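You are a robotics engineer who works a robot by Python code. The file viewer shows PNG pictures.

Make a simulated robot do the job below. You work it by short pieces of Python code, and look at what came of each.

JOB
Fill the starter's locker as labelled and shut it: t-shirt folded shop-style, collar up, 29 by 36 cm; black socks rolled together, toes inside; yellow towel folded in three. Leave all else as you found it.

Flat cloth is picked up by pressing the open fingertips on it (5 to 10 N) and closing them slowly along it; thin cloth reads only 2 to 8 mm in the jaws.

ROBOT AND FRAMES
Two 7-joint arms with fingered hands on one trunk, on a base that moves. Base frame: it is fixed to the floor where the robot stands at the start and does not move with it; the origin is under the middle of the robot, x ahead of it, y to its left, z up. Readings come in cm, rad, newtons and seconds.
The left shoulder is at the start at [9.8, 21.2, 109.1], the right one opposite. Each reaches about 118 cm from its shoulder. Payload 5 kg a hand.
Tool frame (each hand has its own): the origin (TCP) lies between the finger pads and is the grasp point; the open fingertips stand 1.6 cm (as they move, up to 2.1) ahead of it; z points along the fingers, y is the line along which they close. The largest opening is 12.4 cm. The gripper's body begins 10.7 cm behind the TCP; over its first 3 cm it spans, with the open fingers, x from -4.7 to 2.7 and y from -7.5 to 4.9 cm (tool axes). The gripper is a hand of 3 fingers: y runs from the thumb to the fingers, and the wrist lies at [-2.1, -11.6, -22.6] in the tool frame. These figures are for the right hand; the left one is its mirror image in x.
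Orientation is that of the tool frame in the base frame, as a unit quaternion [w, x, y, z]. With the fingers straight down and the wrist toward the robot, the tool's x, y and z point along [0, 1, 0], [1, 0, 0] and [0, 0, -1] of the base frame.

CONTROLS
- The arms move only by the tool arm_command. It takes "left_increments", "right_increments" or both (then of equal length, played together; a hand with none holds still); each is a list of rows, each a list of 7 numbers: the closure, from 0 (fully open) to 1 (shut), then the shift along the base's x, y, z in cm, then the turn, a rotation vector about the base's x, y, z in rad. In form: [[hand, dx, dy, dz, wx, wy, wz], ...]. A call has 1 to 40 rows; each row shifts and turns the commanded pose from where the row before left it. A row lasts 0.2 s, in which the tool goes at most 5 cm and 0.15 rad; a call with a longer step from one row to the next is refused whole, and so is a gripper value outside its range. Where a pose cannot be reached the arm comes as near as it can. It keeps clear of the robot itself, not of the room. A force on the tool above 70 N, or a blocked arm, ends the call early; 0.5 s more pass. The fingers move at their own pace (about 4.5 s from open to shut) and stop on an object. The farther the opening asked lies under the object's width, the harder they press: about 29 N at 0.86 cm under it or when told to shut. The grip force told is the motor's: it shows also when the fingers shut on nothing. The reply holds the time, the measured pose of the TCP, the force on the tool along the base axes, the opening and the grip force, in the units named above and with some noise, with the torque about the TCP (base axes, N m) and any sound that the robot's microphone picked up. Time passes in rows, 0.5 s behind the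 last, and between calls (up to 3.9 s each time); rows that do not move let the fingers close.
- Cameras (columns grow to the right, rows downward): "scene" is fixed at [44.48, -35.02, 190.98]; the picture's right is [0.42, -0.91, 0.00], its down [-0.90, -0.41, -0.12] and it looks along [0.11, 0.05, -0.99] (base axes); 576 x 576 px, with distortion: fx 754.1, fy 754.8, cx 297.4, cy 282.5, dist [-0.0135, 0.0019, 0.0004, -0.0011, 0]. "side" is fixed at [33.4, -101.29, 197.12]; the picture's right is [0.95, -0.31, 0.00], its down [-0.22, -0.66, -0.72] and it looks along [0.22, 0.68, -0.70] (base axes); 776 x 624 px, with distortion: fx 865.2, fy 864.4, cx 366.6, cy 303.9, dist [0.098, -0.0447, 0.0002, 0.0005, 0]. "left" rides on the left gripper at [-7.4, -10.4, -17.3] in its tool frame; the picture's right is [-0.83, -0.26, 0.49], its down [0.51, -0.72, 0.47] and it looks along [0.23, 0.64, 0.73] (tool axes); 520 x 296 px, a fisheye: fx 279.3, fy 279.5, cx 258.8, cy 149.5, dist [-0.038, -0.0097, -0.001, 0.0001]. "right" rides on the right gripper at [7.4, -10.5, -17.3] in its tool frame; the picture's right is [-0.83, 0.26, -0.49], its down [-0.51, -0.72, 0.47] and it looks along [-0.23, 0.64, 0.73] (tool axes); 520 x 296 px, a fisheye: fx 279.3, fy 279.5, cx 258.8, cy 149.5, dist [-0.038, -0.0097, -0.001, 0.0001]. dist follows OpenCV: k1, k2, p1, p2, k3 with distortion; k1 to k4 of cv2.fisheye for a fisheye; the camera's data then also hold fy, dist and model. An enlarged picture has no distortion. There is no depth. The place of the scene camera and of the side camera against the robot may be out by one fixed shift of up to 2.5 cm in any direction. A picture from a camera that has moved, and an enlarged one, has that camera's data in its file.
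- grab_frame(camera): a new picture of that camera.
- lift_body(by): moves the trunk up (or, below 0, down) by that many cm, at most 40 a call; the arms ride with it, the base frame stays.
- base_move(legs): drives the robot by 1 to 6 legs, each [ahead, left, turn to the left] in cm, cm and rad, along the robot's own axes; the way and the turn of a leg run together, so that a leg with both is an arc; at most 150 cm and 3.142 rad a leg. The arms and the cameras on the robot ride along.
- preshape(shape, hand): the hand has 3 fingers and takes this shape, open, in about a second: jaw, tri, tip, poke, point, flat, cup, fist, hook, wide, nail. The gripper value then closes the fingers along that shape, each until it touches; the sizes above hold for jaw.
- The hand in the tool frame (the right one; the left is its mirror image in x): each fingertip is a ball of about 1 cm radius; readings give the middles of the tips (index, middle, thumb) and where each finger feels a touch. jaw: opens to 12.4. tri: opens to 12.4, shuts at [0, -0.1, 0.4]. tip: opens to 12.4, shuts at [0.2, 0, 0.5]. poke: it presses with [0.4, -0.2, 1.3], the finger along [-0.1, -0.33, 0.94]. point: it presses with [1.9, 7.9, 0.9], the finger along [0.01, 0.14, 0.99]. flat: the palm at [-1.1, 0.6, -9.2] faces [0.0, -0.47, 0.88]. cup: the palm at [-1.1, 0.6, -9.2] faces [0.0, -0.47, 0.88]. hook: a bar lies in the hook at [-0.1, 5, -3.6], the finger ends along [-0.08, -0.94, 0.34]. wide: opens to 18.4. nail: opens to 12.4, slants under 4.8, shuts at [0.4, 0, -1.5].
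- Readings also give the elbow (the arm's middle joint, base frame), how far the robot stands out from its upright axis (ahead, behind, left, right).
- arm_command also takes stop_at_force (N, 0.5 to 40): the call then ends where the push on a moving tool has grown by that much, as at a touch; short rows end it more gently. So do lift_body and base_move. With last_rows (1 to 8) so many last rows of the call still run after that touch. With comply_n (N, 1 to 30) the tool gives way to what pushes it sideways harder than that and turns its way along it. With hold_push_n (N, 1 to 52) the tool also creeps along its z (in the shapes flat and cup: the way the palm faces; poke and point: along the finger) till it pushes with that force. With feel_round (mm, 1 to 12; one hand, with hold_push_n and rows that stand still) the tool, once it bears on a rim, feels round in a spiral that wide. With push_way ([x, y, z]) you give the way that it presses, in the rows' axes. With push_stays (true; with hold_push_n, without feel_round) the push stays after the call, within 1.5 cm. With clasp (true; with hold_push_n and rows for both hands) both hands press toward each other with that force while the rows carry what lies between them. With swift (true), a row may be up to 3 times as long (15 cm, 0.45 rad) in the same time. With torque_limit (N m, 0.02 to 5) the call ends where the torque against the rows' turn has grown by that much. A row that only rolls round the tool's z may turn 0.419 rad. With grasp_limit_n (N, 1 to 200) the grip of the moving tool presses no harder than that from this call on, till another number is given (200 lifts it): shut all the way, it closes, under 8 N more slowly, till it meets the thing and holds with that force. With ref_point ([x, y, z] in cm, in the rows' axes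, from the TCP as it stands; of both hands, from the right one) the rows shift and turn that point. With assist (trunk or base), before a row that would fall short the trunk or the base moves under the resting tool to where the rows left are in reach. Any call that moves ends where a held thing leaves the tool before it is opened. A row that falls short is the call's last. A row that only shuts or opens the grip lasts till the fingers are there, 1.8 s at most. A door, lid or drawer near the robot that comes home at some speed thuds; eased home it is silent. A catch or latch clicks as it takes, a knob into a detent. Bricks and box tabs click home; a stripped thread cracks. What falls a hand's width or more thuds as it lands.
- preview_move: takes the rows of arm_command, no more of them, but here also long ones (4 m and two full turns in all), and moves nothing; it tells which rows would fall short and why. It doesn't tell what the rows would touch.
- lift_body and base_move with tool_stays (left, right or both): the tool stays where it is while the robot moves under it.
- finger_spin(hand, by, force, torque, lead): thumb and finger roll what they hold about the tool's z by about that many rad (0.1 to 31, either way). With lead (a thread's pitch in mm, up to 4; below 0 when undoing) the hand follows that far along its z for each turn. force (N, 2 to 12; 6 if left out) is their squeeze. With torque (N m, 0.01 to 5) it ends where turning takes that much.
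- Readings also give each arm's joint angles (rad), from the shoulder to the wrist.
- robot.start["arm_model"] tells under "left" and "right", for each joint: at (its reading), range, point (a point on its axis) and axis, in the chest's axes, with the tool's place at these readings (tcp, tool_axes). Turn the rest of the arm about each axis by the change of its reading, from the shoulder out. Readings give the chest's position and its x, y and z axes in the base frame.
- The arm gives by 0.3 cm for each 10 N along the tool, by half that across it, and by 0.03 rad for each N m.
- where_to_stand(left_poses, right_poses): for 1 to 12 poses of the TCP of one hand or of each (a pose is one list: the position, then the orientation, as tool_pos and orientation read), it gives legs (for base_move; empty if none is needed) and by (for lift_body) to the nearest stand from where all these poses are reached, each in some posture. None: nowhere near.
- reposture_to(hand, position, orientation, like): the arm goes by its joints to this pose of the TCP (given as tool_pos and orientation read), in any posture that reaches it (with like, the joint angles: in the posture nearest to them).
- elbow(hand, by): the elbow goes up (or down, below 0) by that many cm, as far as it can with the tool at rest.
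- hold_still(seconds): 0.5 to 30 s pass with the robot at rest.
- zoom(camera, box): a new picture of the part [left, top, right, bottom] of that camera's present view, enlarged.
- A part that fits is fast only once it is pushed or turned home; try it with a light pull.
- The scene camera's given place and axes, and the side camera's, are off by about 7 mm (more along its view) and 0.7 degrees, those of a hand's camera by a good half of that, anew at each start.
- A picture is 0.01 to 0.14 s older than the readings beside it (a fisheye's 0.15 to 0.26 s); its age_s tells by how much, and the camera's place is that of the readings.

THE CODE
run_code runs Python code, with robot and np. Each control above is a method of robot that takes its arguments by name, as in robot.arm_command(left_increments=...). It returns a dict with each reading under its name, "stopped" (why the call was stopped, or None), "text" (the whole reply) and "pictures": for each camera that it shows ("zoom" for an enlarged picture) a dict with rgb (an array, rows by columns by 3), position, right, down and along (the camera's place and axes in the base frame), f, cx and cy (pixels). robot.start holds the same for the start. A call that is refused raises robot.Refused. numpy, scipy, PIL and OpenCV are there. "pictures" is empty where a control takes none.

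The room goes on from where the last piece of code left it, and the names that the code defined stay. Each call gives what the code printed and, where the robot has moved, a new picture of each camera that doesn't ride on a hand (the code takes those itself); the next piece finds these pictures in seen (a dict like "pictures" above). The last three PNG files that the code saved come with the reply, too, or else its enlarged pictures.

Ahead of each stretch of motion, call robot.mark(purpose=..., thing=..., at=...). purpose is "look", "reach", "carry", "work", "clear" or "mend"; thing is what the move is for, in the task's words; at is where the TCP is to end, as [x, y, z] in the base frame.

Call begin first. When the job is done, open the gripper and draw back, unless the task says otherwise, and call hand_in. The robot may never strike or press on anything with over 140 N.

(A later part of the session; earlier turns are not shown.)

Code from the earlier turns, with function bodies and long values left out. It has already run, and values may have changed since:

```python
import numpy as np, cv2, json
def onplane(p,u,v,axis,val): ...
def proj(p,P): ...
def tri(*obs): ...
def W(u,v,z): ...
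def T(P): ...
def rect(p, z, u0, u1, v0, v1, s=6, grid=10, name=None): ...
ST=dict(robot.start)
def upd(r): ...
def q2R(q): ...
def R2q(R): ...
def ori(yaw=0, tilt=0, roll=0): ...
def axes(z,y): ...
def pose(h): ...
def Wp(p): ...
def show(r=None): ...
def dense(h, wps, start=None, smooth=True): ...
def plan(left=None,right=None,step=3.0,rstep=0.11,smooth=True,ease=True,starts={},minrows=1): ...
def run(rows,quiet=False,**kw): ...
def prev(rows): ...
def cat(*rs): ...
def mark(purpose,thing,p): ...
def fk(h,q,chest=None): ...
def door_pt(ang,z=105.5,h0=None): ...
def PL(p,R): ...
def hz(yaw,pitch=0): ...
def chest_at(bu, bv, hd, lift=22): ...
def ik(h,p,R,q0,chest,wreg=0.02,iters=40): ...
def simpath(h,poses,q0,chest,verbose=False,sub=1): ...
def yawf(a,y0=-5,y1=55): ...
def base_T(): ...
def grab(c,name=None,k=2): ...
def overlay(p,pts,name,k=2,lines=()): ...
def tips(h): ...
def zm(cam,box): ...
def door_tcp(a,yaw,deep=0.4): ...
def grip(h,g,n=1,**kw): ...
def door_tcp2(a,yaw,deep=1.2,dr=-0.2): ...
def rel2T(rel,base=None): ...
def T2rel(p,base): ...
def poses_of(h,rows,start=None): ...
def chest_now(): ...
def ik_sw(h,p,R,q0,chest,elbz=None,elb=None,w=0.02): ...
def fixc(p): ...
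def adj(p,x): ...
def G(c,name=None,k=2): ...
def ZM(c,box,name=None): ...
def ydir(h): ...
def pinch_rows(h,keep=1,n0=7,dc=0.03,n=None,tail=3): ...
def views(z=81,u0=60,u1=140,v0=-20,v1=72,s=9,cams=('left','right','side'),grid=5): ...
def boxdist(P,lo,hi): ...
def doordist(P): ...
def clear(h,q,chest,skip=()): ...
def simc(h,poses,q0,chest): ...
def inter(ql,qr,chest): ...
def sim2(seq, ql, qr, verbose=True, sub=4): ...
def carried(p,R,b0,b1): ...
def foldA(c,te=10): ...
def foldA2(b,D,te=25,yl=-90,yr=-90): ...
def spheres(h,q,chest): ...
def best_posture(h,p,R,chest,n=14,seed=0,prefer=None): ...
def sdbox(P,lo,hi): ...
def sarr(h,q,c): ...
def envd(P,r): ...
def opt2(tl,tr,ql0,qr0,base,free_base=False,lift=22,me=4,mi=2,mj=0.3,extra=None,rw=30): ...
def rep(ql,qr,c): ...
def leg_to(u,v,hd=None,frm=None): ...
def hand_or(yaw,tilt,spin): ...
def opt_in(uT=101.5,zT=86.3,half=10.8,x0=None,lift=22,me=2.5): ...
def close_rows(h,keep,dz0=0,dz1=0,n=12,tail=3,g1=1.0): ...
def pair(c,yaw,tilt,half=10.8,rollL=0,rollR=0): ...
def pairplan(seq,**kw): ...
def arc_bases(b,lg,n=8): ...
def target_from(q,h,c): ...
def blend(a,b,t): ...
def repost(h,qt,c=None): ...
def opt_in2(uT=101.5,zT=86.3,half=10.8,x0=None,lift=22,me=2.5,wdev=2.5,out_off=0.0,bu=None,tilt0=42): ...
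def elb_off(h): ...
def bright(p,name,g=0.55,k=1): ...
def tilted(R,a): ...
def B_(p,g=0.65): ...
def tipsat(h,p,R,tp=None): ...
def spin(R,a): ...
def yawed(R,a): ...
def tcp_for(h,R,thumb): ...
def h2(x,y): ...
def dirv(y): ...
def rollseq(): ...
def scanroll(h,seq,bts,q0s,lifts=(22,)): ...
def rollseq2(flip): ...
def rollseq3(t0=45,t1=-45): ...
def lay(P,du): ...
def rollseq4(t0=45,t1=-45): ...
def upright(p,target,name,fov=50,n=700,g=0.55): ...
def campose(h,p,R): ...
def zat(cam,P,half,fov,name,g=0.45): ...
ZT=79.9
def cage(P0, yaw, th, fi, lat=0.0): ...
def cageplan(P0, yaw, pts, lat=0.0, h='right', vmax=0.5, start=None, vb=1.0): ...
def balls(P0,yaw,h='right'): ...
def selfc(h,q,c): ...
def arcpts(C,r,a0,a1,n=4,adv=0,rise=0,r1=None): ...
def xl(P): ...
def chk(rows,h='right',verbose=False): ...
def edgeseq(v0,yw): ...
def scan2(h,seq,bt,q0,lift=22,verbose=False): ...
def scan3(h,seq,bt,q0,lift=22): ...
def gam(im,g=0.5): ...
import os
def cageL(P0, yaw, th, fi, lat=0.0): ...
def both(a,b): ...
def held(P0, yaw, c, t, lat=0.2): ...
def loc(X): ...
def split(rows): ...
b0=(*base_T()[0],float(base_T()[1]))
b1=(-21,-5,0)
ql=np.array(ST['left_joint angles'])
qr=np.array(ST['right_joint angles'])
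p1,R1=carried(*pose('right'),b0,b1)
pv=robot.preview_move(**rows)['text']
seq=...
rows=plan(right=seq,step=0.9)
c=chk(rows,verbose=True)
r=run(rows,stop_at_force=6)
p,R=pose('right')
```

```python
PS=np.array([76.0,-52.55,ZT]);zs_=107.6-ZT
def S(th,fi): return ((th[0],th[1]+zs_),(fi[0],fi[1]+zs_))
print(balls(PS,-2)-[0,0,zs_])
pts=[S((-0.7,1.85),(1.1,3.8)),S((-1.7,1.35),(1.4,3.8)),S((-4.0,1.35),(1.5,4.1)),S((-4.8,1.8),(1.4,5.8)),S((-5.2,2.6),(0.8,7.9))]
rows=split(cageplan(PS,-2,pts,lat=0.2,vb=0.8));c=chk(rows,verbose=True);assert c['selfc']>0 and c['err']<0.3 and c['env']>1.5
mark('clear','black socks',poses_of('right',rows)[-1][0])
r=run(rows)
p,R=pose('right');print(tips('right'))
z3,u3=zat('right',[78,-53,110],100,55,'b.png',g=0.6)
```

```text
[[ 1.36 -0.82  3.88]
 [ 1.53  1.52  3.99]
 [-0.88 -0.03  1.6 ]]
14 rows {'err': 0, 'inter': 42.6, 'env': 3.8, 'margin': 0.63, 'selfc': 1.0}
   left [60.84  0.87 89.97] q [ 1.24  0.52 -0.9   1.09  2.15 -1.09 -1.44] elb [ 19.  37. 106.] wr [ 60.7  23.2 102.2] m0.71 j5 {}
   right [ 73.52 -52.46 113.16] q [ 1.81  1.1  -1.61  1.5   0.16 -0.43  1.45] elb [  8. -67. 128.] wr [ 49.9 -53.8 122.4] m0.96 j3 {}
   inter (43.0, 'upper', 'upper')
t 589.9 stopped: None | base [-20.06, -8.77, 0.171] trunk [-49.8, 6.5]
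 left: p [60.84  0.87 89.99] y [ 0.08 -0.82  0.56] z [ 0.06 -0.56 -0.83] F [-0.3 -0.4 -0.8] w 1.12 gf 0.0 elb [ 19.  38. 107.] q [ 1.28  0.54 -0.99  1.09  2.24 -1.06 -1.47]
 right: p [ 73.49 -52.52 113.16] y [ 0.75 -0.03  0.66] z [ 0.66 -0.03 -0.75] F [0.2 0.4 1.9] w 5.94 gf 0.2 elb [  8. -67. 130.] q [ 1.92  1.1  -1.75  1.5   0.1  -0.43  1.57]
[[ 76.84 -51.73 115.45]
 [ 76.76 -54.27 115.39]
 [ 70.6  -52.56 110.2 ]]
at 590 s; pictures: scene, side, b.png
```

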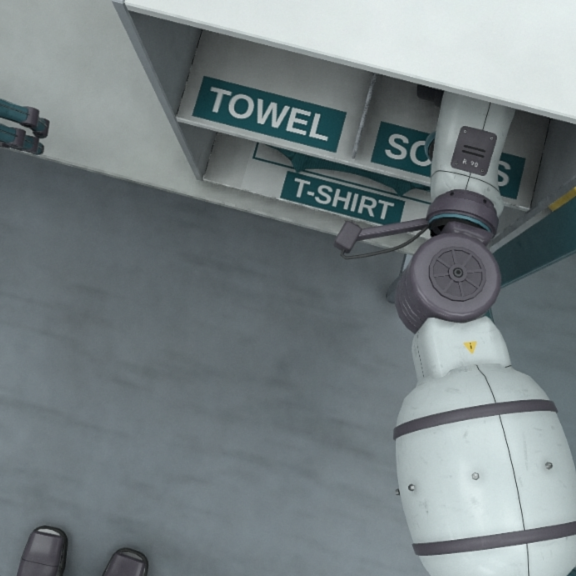

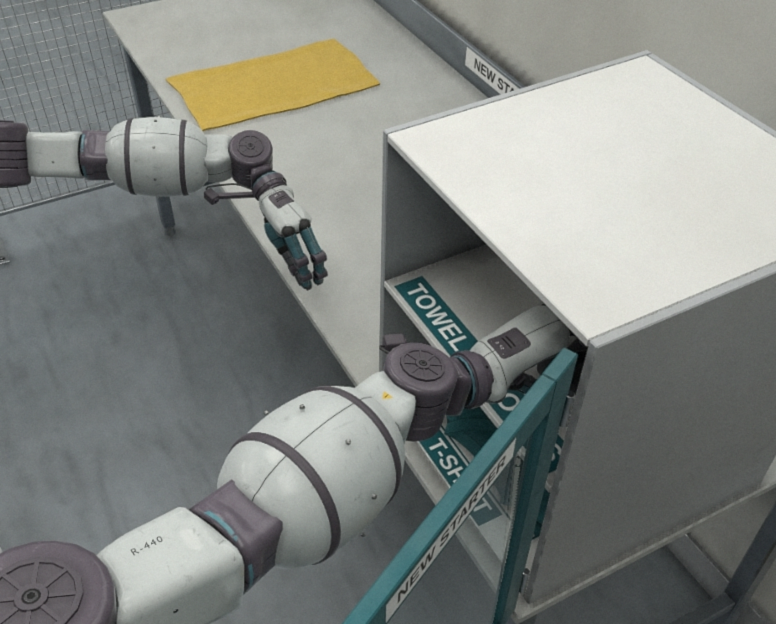

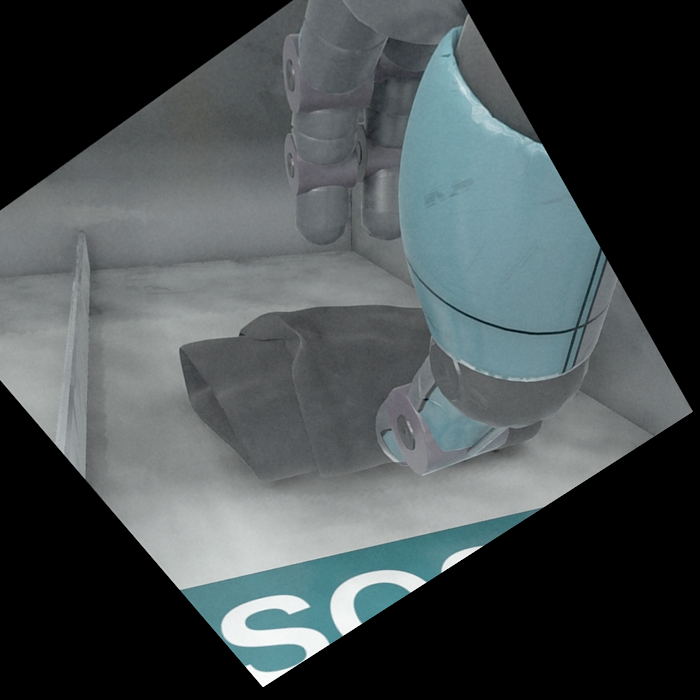

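```python
seq=[(np.array([66,-51.5,115.5]),ori(-6,42),0.5),(np.array([55,-46,116]),ori(-12,40),0.5)]
rows=plan(right=seq,step=3.0);c=chk(rows,verbose=True);assert c['selfc']>0 and c['err']<0.3 and c['env']>2.5
mark('clear','black socks',seq[-1][0])
r=run(rows)
z3,u3=zat('right',[77,-53,110],50,26,'b.png',g=0.6)
z1,u1=zat('scene',[74,-53,110],70,11,'a.png',g=0.55)
z2,u2=zat('side',[74,-53,110],50,7,'c.png',g=0.45)
```

```text
9 rows {'err': 0, 'inter': 43.2, 'env': 99, 'margin': 0.39, 'selfc': 1.0}
   left [60.84  0.87 89.99] q [ 1.24  0.52 -0.9   1.09  2.15 -1.09 -1.44] elb [ 19.  37. 106.] wr [ 60.7  23.2 102.2] m0.71 j5 {}
   right [ 55. -46. 116.] q [ 1.97  1.33 -1.76  2.12  0.14 -0.99  1.56] elb [ -2. -72. 131.] wr [ 31.7 -43.2 125.8] m0.39 j4 {}
   inter (44.1, 'upper', 'upper')
t 592.1 stopped: None | base [-20.06, -8.77, 0.171] trunk [-49.8, 6.5]
 left: p [60.85  0.89 89.97] y [ 0.08 -0.82  0.56] z [ 0.06 -0.56 -0.83] F [-0.2 -0.3 -0.5] w 1.12 gf 0.2 elb [ 19.  38. 107.] q [ 1.28  0.54 -0.99  1.09  2.24 -1.06 -1.47]
 right: p [ 55.04 -45.98 115.95] y [ 0.75 -0.16  0.64] z [ 0.63 -0.13 -0.77] F [1.1 0.6 1.5] w 5.96 gf 0.0 elb [ -2. -72. 131.] q [ 1.97  1.33 -1.76  2.12  0.14 -0.99  1.57]
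at 592 s; pictures: scene, side, b.png, a.png, c.png
```

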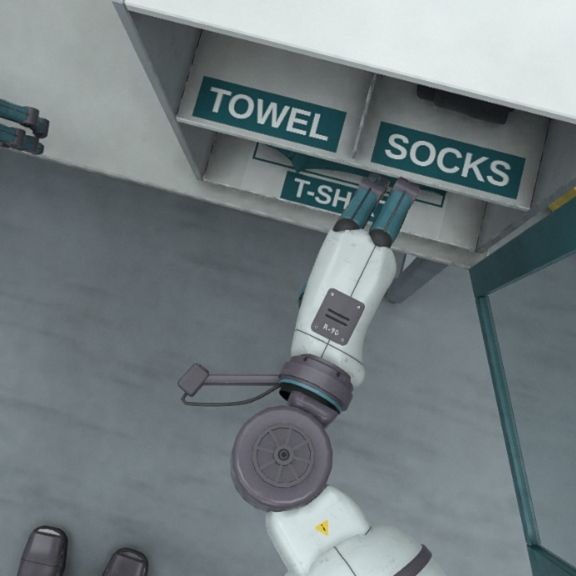

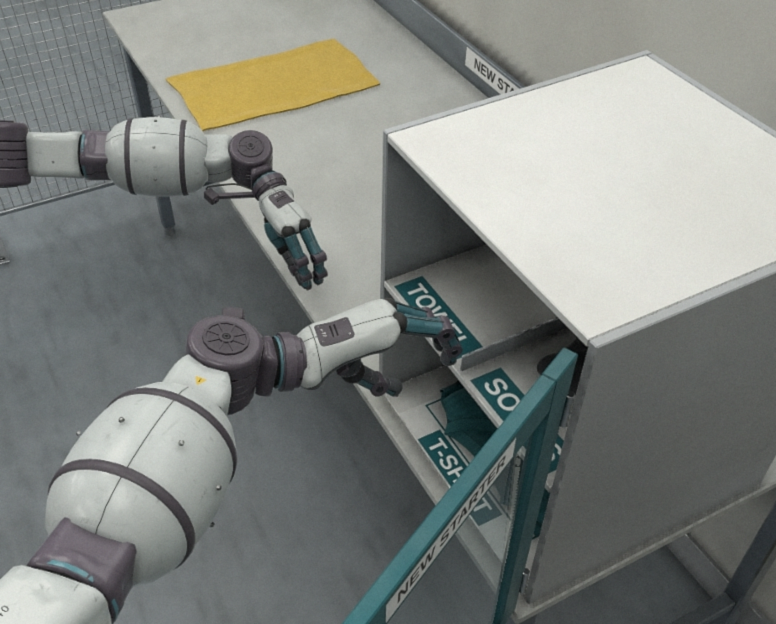

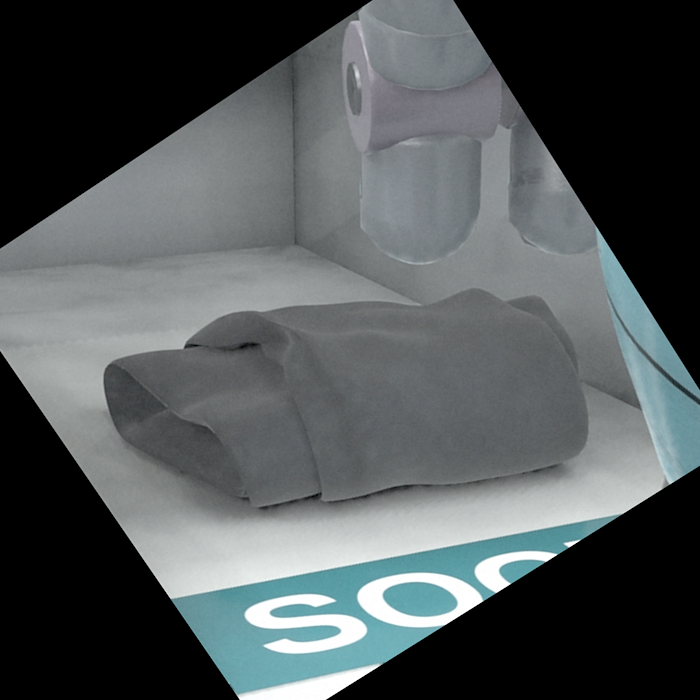

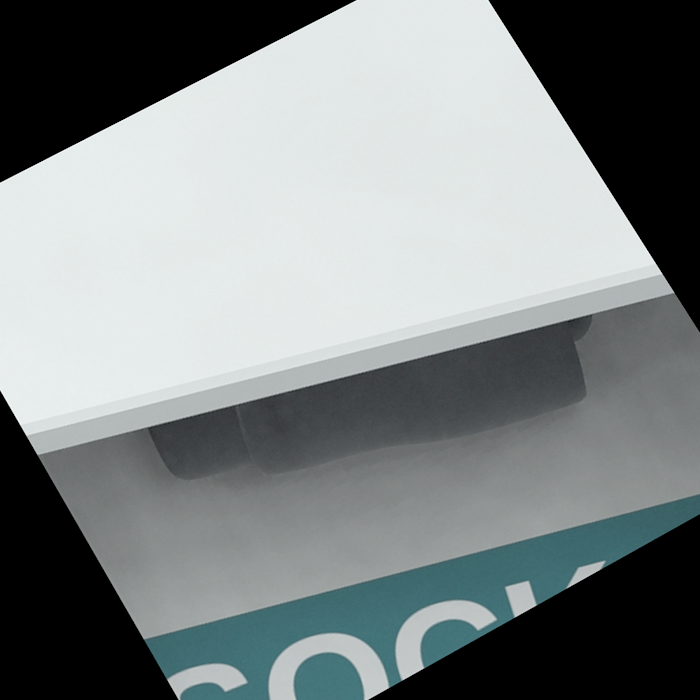

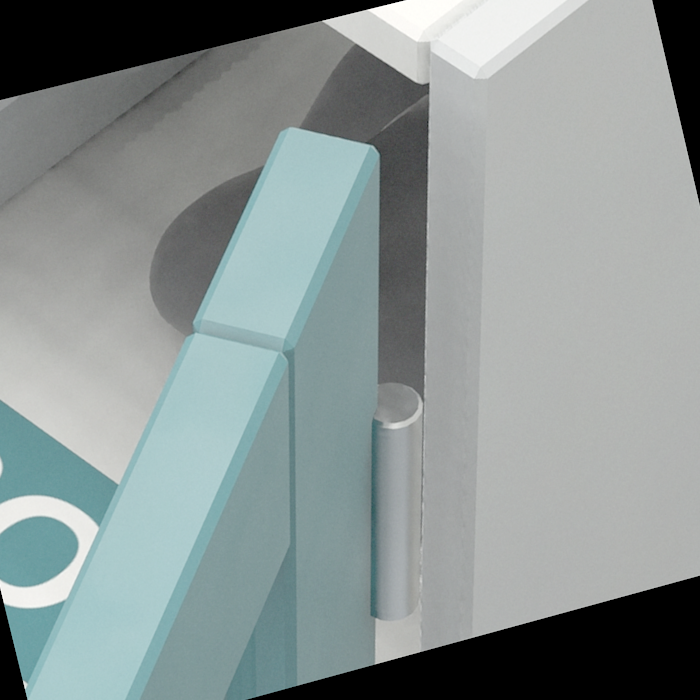

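```python
zs,_=zat('side',[89,83,80],125,14,'t.png');os.remove('t.png')
im=rect(zs,80.3,58,120,62,104,s=14,grid=5,name='a.png')
def ymask(im):
    h=cv2.cvtColor(im,cv2.COLOR_RGB2HSV);return ((h[...,0]>15)&(h[...,0]<35)&(h[...,1]>110)).astype(np.uint8)
def towel_outline(p,z,u0,u1,v0,v1,s=12):
    m=ymask(rect(p,z,u0,u1,v0,v1,s=s,grid=0));m=cv2.morphologyEx(m,cv2.MORPH_OPEN,np.ones((3,3),np.uint8))
    c=max(cv2.findContours(m,cv2.RETR_EXTERNAL,cv2.CHAIN_APPROX_NONE)[0],key=len)[:,0].astype(float)
    return np.c_[u1-c[:,1]/s,v1-c[:,0]/s]
def edges(C):
    o={}
    for nm,d in(('near-right',(-1,-1)),('near-left',(-1,1)),('far-left',(1,1)),('far-right',(1,-1))): o[nm]=C[np.argmax(C@np.array(d))].round(1)
    return o
C=towel_outline(zs,80.3,58,120,62,104);print(edges(C))
for v in(72,77,83,89,94): s_=C[abs(C[:,1]-v)<0.3];print('v',v,s_[:,0].min().round(1),s_[:,0].max().round(1))
for u in(68,78,89,100,110): s_=C[abs(C[:,0]-u)<0.3];print('u',u,s_[:,1].min().round(1),s_[:,1].max().round(1))
```

```text
{'near-right': array([65.8, 70.9]), 'near-left': array([66. , 98.2]), 'far-left': array([114.2,  97.2]), 'far-right': array([113.8,  69.9])}
v 72 65.8 114.3
v 77 66.1 114.4
v 83 66.2 115.1
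v 89 66.8 115.0
v 94 66.2 114.5
u 68 70.8 98.5
u 78 70.4 98.0
u 89 69.3 97.5
u 100 69.7 96.9
u 110 69.6 97.7
at 592 s; pictures: a.png
```

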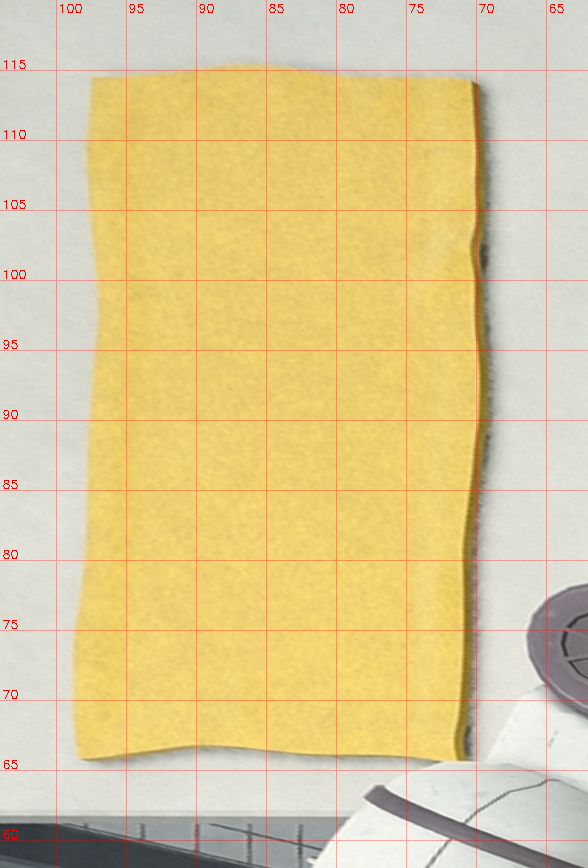

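```python
def cg(h,u0,v0,yaw,th,fi):
    # thumb line through (u0,v0); x along the hand's yaw; same for both hands
    p,R,g=cage(np.array([u0,v0,ZT]),yaw,th,fi,0.2);return p,R,g
def hd2(h,u,v,z,yaw,t):
    p,R,_=held(np.array([u,v,ZT]),yaw,(0,z),t,0.2);return p,R,1
def two(fn,vc,half,yaw,*a):
    return fn('left',vc+half,-yaw,*a),fn('right',vc-half,yaw,*a)
CG=lambda h,v,yaw,th,fi: cg(h,61.3,v,yaw,th,fi)
HD=lambda h,v,yaw,u,z,t: hd2(h,u,v,z,yaw,t)
VT=lambda h,v,yaw,u,z,t,g: (np.array([u,v,z]),ori(yaw,t),g)
hf=10.9
seqT=[two(CG,82.8,hf,8,(-1.5,7),(8,10)),two(CG,82.8,hf,8,(-1.8,-2.3),(8.3,1.6)),two(CG,82.8,hf,8,(-1.5,0),(0,1.7)),
      two(HD,82.8,hf,8,58.5,11.5,15),two(HD,82.8,hf,2,66,11,-12),two(HD,82.8,hf,-4,73,8,-35),two(HD,82.5,hf,-6,78.5,3.5,-50),
      two(VT,82.3,hf,5,84,86,0,0.6),two(VT,82.1,10.3,12,96.5,81.7,0,0.6),two(VT,82.1,10.3,12,93,92,10,1),two(VT,82.4,10.3,12,80,92,28,1),two(VT,82.6,10.3,12,69.5,84.5,45,1)]
ql0=np.array(ST['left_joint angles']);qr0=np.array(ST['right_joint angles'])
b0=(*base_T()[0],float(base_T()[1]))
for bu in(0,3):
    b1=(bu,82.6,0);ch=chest_at(*b1);print('base',b1)
    ql,qr=ql0,qr0
    for L,Rr in seqT:
        res,ql,qr=sim2([(ch,L[:2],Rr[:2])],ql,qr,verbose=False)
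        print(Rr[0].round(0),res,'selfc',selfc('left',ql,ch),selfc('right',qr,ch),'ql',ql.round(1),'qr',qr.round(1))
```

```text
base (0, 82.6, 0)
[64. 72. 89.] {'err': np.float64(0.0), 'inter': 5.5, 'env': 99, 'margin': np.float64(0.33)} selfc 8.7 9.7 ql [ 0.8  0.8 -0.9  2.2  0.1 -1.2  1. ] qr [ 1.7  0.9 -1.9  2.2  0.1 -1.2  1.7]
[64. 72. 80.] {'err': np.float64(0.0), 'inter': 5.8, 'env': 99, 'margin': np.float64(0.46)} selfc 8.9 9.7 ql [ 0.7  0.7 -0.9  2.1 -0.1 -1.   1.1] qr [ 1.5  0.8 -1.9  2.1 -0.1 -1.1  1.8]
[60. 72. 81.] {'err': np.float64(0.0), 'inter': 8.1, 'env': 99, 'margin': np.float64(0.46)} selfc 9.3 9.6 ql [ 0.3  0.7 -0.8  2.  -1.  -0.7  1.6] qr [ 1.3  0.8 -1.9  2.  -0.9 -1.4  2. ]
[58. 72. 92.] {'err': np.float64(0.0), 'inter': 6.3, 'env': 99, 'margin': np.float64(0.17)} selfc 8.5 9.7 ql [ 0.7  0.8 -0.8  2.3  0.1 -1.3  1. ] qr [ 1.6  0.9 -1.8  2.3  0.2 -1.3  1.6]
[66. 72. 91.] {'err': np.float64(0.0), 'inter': 2.3, 'env': 99, 'margin': np.float64(0.43)} selfc 8.3 9.4 ql [ 1.2  0.7 -1.   2.   0.7 -1.6  1. ] qr [ 1.8  0.8 -1.8  2.   0.9 -1.2  1.3]
[73. 72. 88.] {'err': np.float64(0.0), 'inter': 2.1, 'env': 99, 'margin': np.float64(0.44)} selfc 8.1 8.6 ql [ 1.5  0.6 -1.3  1.4  1.2 -1.6  0.9] qr [ 1.8  0.6 -1.7  1.4  1.5 -1.3  1. ]
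[79. 72. 84.] {'err': np.float64(0.0), 'inter': 3.4, 'env': 99, 'margin': np.float64(0.44)} selfc 7.1 7.3 ql [ 1.6  0.3 -1.4  0.8  1.4 -1.6  0.6] qr [ 1.7  0.3 -1.7  0.8  1.7 -1.5  0.6]
[84. 71. 86.] {'err': np.float64(0.0), 'inter': 3.8, 'env': 99, 'margin': np.float64(0.7)} selfc 8.8 9.1 ql [ 1.6  0.6 -1.5  1.5  0.7 -1.   1. ] qr [ 1.8  0.6 -1.9  1.5  0.8 -0.9  1.2]
[96. 72. 82.] {'err': np.float64(0.0), 'inter': 5.5, 'env': 99, 'margin': np.float64(0.69)} selfc 7.6 7.8 ql [ 1.6  0.4 -1.5  0.9  1.  -0.7  0.6] qr [ 1.7  0.4 -1.9  0.9  1.2 -0.6  0.7]
[93. 72. 92.] {'err': np.float64(0.0), 'inter': 6.8, 'env': 99, 'margin': np.float64(0.66)} selfc 8.4 8.6 ql [ 1.6  0.6 -1.5  1.4  0.8 -0.8  0.9] qr [ 1.9  0.6 -1.9  1.4  0.8 -0.6  1.1]
[80. 72. 92.] {'err': np.float64(0.0), 'inter': 8.5, 'env': 99, 'margin': np.float64(0.64)} selfc 9.3 9.5 ql [ 1.4  0.8 -1.5  1.9  0.  -0.9  1.4] qr [ 1.6  0.8 -1.8  1.9  0.  -0.9  1.6]
[70. 72. 84.] {'err': np.float64(0.0), 'inter': 9.5, 'env': 99, 'margin': np.float64(0.54)} selfc 9.6 9.7 ql [ 1.   0.9 -1.4  2.  -0.7 -0.9  1.8] qr [ 1.3  0.9 -1.7  2.  -0.7 -1.1  1.9]
base (3, 82.6, 0)
[64. 72. 89.] {'err': np.float64(0.0), 'inter': 5.5, 'env': 99, 'margin': np.float64(0.26)} selfc 8.7 9.7 ql [ 0.8  0.8 -0.9  2.2  0.1 -1.2  1. ] qr [ 1.7  0.9 -1.9  2.2  0.1 -1.2  1.7]
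[64. 72. 80.] {'err': np.float64(0.0), 'inter': 5.8, 'env': 99, 'margin': np.float64(0.4)} selfc 8.9 9.7 ql [ 0.6  0.7 -0.9  2.1 -0.2 -1.   1.1] qr [ 1.5  0.8 -1.9  2.1 -0.2 -1.2  1.8]
[60. 72. 81.] {'err': np.float64(0.0), 'inter': 8.1, 'env': 99, 'margin': np.float64(0.42)} selfc 9.3 9.6 ql [ 0.3  0.7 -0.8  2.1 -1.1 -0.8  1.6] qr [ 1.2  0.9 -1.9  2.1 -0.9 -1.4  2. ]
[58. 72. 92.] {'err': np.float64(0.0), 'inter': 6.3, 'env': 99, 'margin': np.float64(0.11)} selfc 8.5 9.7 ql [ 0.7  0.8 -0.8  2.4  0.1 -1.4  0.9] qr [ 1.6  1.  -1.8  2.4  0.1 -1.3  1.6]
[66. 72. 91.] {'err': np.float64(0.0), 'inter': 2.3, 'env': 99, 'margin': np.float64(0.41)} selfc 8.4 9.4 ql [ 1.2  0.7 -1.   2.   0.7 -1.6  1. ] qr [ 1.7  0.8 -1.7  2.   0.9 -1.3  1.3]
[73. 72. 88.] {'err': np.float64(0.0), 'inter': 2.1, 'env': 99, 'margin': np.float64(0.44)} selfc 8.3 8.7 ql [ 1.5  0.6 -1.3  1.5  1.2 -1.6  0.9] qr [ 1.7  0.6 -1.7  1.5  1.4 -1.3  1. ]
[79. 72. 84.] {'err': np.float64(0.0), 'inter': 3.4, 'env': 99, 'margin': np.float64(0.45)} selfc 7.5 7.6 ql [ 1.6  0.4 -1.5  1.   1.5 -1.6  0.7] qr [ 1.7  0.4 -1.7  1.   1.6 -1.5  0.7]
[84. 71. 86.] {'err': np.float64(0.0), 'inter': 3.8, 'env': 99, 'margin': np.float64(0.76)} selfc 9.0 9.1 ql [ 1.6  0.7 -1.6  1.6  0.7 -1.   1.1] qr [ 1.7  0.7 -1.8  1.6  0.8 -0.9  1.2]
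[96. 72. 82.] {'err': np.float64(0.0), 'inter': 5.5, 'env': 99, 'margin': np.float64(0.74)} selfc 7.9 8.1 ql [ 1.6  0.4 -1.6  1.1  1.  -0.8  0.7] qr [ 1.7  0.4 -1.8  1.1  1.1 -0.6  0.8]
[93. 72. 92.] {'err': np.float64(0.0), 'inter': 6.8, 'env': 99, 'margin': np.float64(0.75)} selfc 8.6 8.7 ql [ 1.6  0.6 -1.6  1.5  0.7 -0.8  1. ] qr [ 1.8  0.6 -1.8  1.5  0.7 -0.7  1.1]
[80. 72. 92.] {'err': np.float64(0.0), 'inter': 8.5, 'env': 99, 'margin': np.float64(0.57)} selfc 9.4 9.5 ql [ 1.4  0.8 -1.5  1.9  0.  -0.9  1.4] qr [ 1.6  0.8 -1.7  1.9 -0.  -0.9  1.6]
[70. 72. 84.] {'err': np.float64(0.0), 'inter': 9.5, 'env': 4.5, 'margin': np.float64(0.48)} selfc 9.6 9.7 ql [ 1.   0.9 -1.5  2.  -0.8 -1.   1.8] qr [ 1.2  0.9 -1.7  2.  -0.8 -1.1  1.9]
at 592 s; pictures: none, as the robot has not moved
```

```python
import inspect
print(base_T())
for h in ['left','right']:
    p,R=pose(h); print(h,T(p).round(1))
sd=G('side','side.png'); sc=G('scene','scene.png')
```

```text
(array([-21.28,  -5.15]), np.float64(-0.20242170326292183))
left [60.1 -9.7 90. ]
right [ 46.2 -54.8 116. ]
at 592 s; pictures: side.png, scene.png
```

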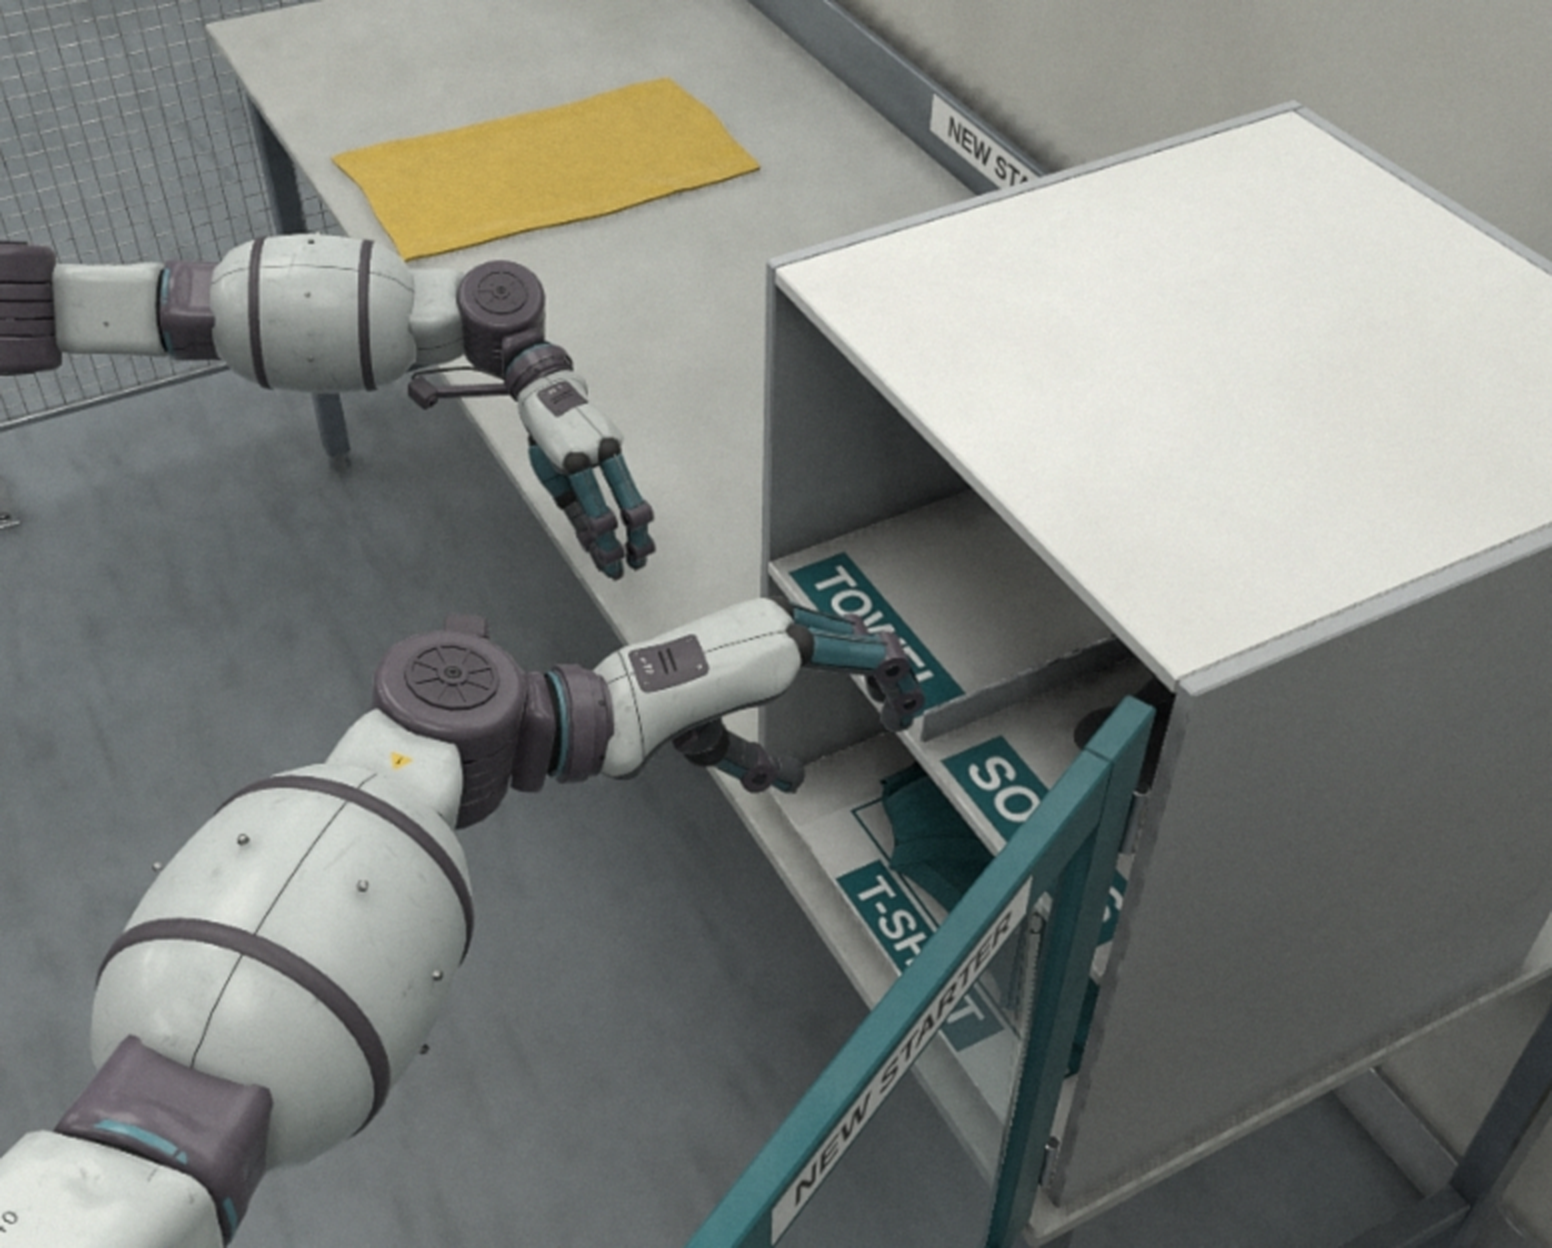

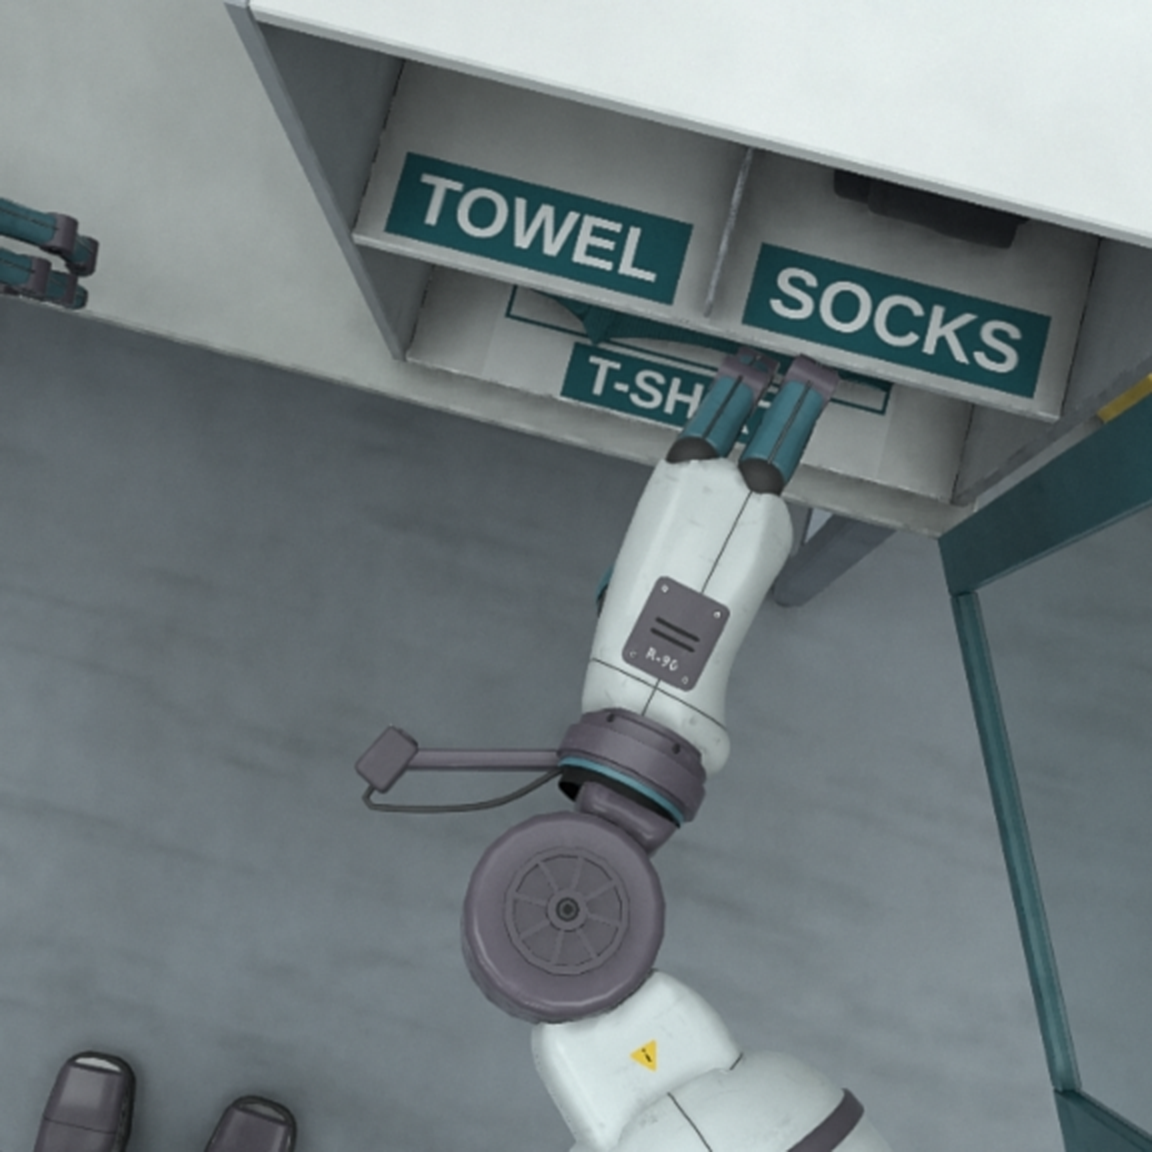

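```python
import dis
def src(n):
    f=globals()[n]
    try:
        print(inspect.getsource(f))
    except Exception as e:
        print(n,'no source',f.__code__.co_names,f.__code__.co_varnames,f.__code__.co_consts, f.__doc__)
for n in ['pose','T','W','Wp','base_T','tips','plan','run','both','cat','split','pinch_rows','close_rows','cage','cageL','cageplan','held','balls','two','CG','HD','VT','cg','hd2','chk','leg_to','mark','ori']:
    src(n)
print(type(seqT), len(seqT))
for s in seqT: print(s if not isinstance(s,tuple) else [ (x if isinstance(x,str) else type(x)) for x in s])
```

```text
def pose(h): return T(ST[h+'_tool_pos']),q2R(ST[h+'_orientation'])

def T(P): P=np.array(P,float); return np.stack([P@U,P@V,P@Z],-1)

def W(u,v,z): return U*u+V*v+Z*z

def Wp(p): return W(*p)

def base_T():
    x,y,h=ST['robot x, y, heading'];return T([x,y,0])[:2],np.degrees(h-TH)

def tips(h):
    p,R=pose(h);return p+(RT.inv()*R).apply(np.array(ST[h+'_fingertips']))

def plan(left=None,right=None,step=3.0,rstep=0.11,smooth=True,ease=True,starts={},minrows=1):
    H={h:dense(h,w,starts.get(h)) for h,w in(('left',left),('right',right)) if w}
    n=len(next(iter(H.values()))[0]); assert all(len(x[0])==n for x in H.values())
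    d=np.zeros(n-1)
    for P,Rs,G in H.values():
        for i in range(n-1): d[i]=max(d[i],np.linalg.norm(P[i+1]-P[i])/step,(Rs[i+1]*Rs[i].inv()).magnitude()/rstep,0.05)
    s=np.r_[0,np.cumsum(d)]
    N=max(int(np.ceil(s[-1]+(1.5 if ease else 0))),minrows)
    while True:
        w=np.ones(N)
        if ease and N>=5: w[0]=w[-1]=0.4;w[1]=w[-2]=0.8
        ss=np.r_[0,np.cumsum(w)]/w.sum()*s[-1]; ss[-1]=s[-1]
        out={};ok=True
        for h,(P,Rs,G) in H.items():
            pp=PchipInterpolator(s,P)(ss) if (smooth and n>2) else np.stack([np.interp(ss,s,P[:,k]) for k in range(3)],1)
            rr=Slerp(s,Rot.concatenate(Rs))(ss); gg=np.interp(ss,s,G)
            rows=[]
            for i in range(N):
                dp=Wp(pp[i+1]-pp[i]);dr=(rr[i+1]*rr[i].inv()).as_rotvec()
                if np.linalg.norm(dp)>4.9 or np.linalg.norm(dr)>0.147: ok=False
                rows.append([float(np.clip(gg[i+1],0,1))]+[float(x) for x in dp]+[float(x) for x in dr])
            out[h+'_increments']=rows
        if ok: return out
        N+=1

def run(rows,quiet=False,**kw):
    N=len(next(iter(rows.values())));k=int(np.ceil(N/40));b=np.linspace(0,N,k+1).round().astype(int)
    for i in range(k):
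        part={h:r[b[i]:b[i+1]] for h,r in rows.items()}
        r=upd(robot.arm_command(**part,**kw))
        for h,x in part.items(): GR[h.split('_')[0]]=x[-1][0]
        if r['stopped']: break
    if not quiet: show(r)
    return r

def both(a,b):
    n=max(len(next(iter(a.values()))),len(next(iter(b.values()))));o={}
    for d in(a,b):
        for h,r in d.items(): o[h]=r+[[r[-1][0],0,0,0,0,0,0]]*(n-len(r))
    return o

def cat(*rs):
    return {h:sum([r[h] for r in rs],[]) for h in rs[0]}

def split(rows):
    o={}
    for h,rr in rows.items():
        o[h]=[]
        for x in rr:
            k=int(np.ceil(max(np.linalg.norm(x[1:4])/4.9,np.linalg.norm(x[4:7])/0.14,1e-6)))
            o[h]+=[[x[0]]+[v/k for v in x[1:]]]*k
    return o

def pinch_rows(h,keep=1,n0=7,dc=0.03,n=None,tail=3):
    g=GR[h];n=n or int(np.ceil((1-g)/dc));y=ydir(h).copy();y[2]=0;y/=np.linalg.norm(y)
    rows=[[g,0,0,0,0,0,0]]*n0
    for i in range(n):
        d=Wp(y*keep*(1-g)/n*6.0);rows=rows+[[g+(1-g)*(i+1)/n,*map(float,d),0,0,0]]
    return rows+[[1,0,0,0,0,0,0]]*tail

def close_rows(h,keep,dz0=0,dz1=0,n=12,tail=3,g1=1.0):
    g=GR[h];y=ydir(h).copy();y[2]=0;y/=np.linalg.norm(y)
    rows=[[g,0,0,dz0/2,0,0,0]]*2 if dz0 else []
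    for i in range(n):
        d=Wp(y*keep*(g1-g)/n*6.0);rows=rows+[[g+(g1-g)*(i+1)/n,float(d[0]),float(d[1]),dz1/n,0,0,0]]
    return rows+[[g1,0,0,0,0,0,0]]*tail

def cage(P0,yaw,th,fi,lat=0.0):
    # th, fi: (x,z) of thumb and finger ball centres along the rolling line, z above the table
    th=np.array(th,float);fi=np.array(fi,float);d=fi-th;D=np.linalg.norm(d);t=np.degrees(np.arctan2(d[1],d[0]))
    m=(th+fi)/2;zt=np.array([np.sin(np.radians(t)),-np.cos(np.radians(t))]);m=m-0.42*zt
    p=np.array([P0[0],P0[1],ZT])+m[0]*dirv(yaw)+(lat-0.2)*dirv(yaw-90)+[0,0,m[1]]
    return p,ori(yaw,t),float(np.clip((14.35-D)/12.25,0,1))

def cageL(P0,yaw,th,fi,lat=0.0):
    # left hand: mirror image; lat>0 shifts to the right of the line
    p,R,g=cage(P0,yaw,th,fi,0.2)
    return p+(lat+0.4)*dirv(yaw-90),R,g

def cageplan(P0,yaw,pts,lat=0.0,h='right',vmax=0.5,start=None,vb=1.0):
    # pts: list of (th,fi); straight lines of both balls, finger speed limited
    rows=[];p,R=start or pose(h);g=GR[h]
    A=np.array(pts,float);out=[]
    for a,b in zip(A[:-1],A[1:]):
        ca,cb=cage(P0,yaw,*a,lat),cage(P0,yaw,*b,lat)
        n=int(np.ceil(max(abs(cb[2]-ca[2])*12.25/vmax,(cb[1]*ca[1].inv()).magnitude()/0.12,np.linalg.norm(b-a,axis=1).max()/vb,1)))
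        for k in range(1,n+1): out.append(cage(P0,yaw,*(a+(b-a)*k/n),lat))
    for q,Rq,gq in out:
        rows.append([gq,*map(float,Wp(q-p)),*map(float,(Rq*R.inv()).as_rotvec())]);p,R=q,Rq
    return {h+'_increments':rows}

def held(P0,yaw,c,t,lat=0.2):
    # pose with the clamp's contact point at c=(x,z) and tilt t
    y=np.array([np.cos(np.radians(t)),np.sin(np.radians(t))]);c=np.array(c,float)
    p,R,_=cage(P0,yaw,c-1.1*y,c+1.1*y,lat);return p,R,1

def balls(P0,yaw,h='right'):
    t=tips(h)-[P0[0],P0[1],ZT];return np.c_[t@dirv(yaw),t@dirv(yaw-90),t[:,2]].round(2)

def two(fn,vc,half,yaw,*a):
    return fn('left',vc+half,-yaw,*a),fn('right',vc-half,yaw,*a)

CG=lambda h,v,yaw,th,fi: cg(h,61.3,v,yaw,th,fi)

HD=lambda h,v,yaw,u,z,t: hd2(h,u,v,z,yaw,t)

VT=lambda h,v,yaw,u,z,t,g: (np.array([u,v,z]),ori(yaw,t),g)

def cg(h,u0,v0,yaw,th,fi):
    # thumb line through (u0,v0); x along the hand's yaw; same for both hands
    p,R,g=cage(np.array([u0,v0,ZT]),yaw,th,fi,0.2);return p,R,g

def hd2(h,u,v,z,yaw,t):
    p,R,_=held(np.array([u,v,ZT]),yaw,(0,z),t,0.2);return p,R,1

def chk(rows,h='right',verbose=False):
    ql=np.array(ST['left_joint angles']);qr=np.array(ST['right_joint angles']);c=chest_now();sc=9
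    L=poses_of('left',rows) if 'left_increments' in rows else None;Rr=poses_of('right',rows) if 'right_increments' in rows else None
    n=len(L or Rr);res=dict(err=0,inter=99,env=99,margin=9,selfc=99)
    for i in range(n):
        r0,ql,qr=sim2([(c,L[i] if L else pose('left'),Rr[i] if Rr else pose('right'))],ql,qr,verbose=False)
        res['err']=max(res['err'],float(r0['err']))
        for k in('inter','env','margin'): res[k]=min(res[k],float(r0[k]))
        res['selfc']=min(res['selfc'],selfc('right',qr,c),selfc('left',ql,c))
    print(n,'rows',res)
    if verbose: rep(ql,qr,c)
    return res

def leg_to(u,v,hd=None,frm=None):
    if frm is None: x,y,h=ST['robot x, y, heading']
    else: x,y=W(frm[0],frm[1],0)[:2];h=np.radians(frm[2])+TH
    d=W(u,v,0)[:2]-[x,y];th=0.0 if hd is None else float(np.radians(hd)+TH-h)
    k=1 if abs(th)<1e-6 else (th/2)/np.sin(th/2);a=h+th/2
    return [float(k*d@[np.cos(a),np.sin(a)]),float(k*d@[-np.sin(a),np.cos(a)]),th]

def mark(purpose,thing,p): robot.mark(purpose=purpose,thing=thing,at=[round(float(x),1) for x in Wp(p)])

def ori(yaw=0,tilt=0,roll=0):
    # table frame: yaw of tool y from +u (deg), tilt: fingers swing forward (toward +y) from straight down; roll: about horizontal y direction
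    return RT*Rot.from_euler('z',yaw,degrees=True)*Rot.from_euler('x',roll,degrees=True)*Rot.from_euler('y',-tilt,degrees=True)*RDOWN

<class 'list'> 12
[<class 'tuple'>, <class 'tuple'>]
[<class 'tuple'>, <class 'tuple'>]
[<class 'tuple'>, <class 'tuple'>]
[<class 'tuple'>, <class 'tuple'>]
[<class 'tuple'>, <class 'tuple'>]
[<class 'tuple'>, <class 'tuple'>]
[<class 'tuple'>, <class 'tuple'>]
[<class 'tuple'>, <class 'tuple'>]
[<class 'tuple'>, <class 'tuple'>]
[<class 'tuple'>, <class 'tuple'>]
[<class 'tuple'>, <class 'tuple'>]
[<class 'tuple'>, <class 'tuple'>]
at 592 s; pictures: none, as the robot has not moved
```

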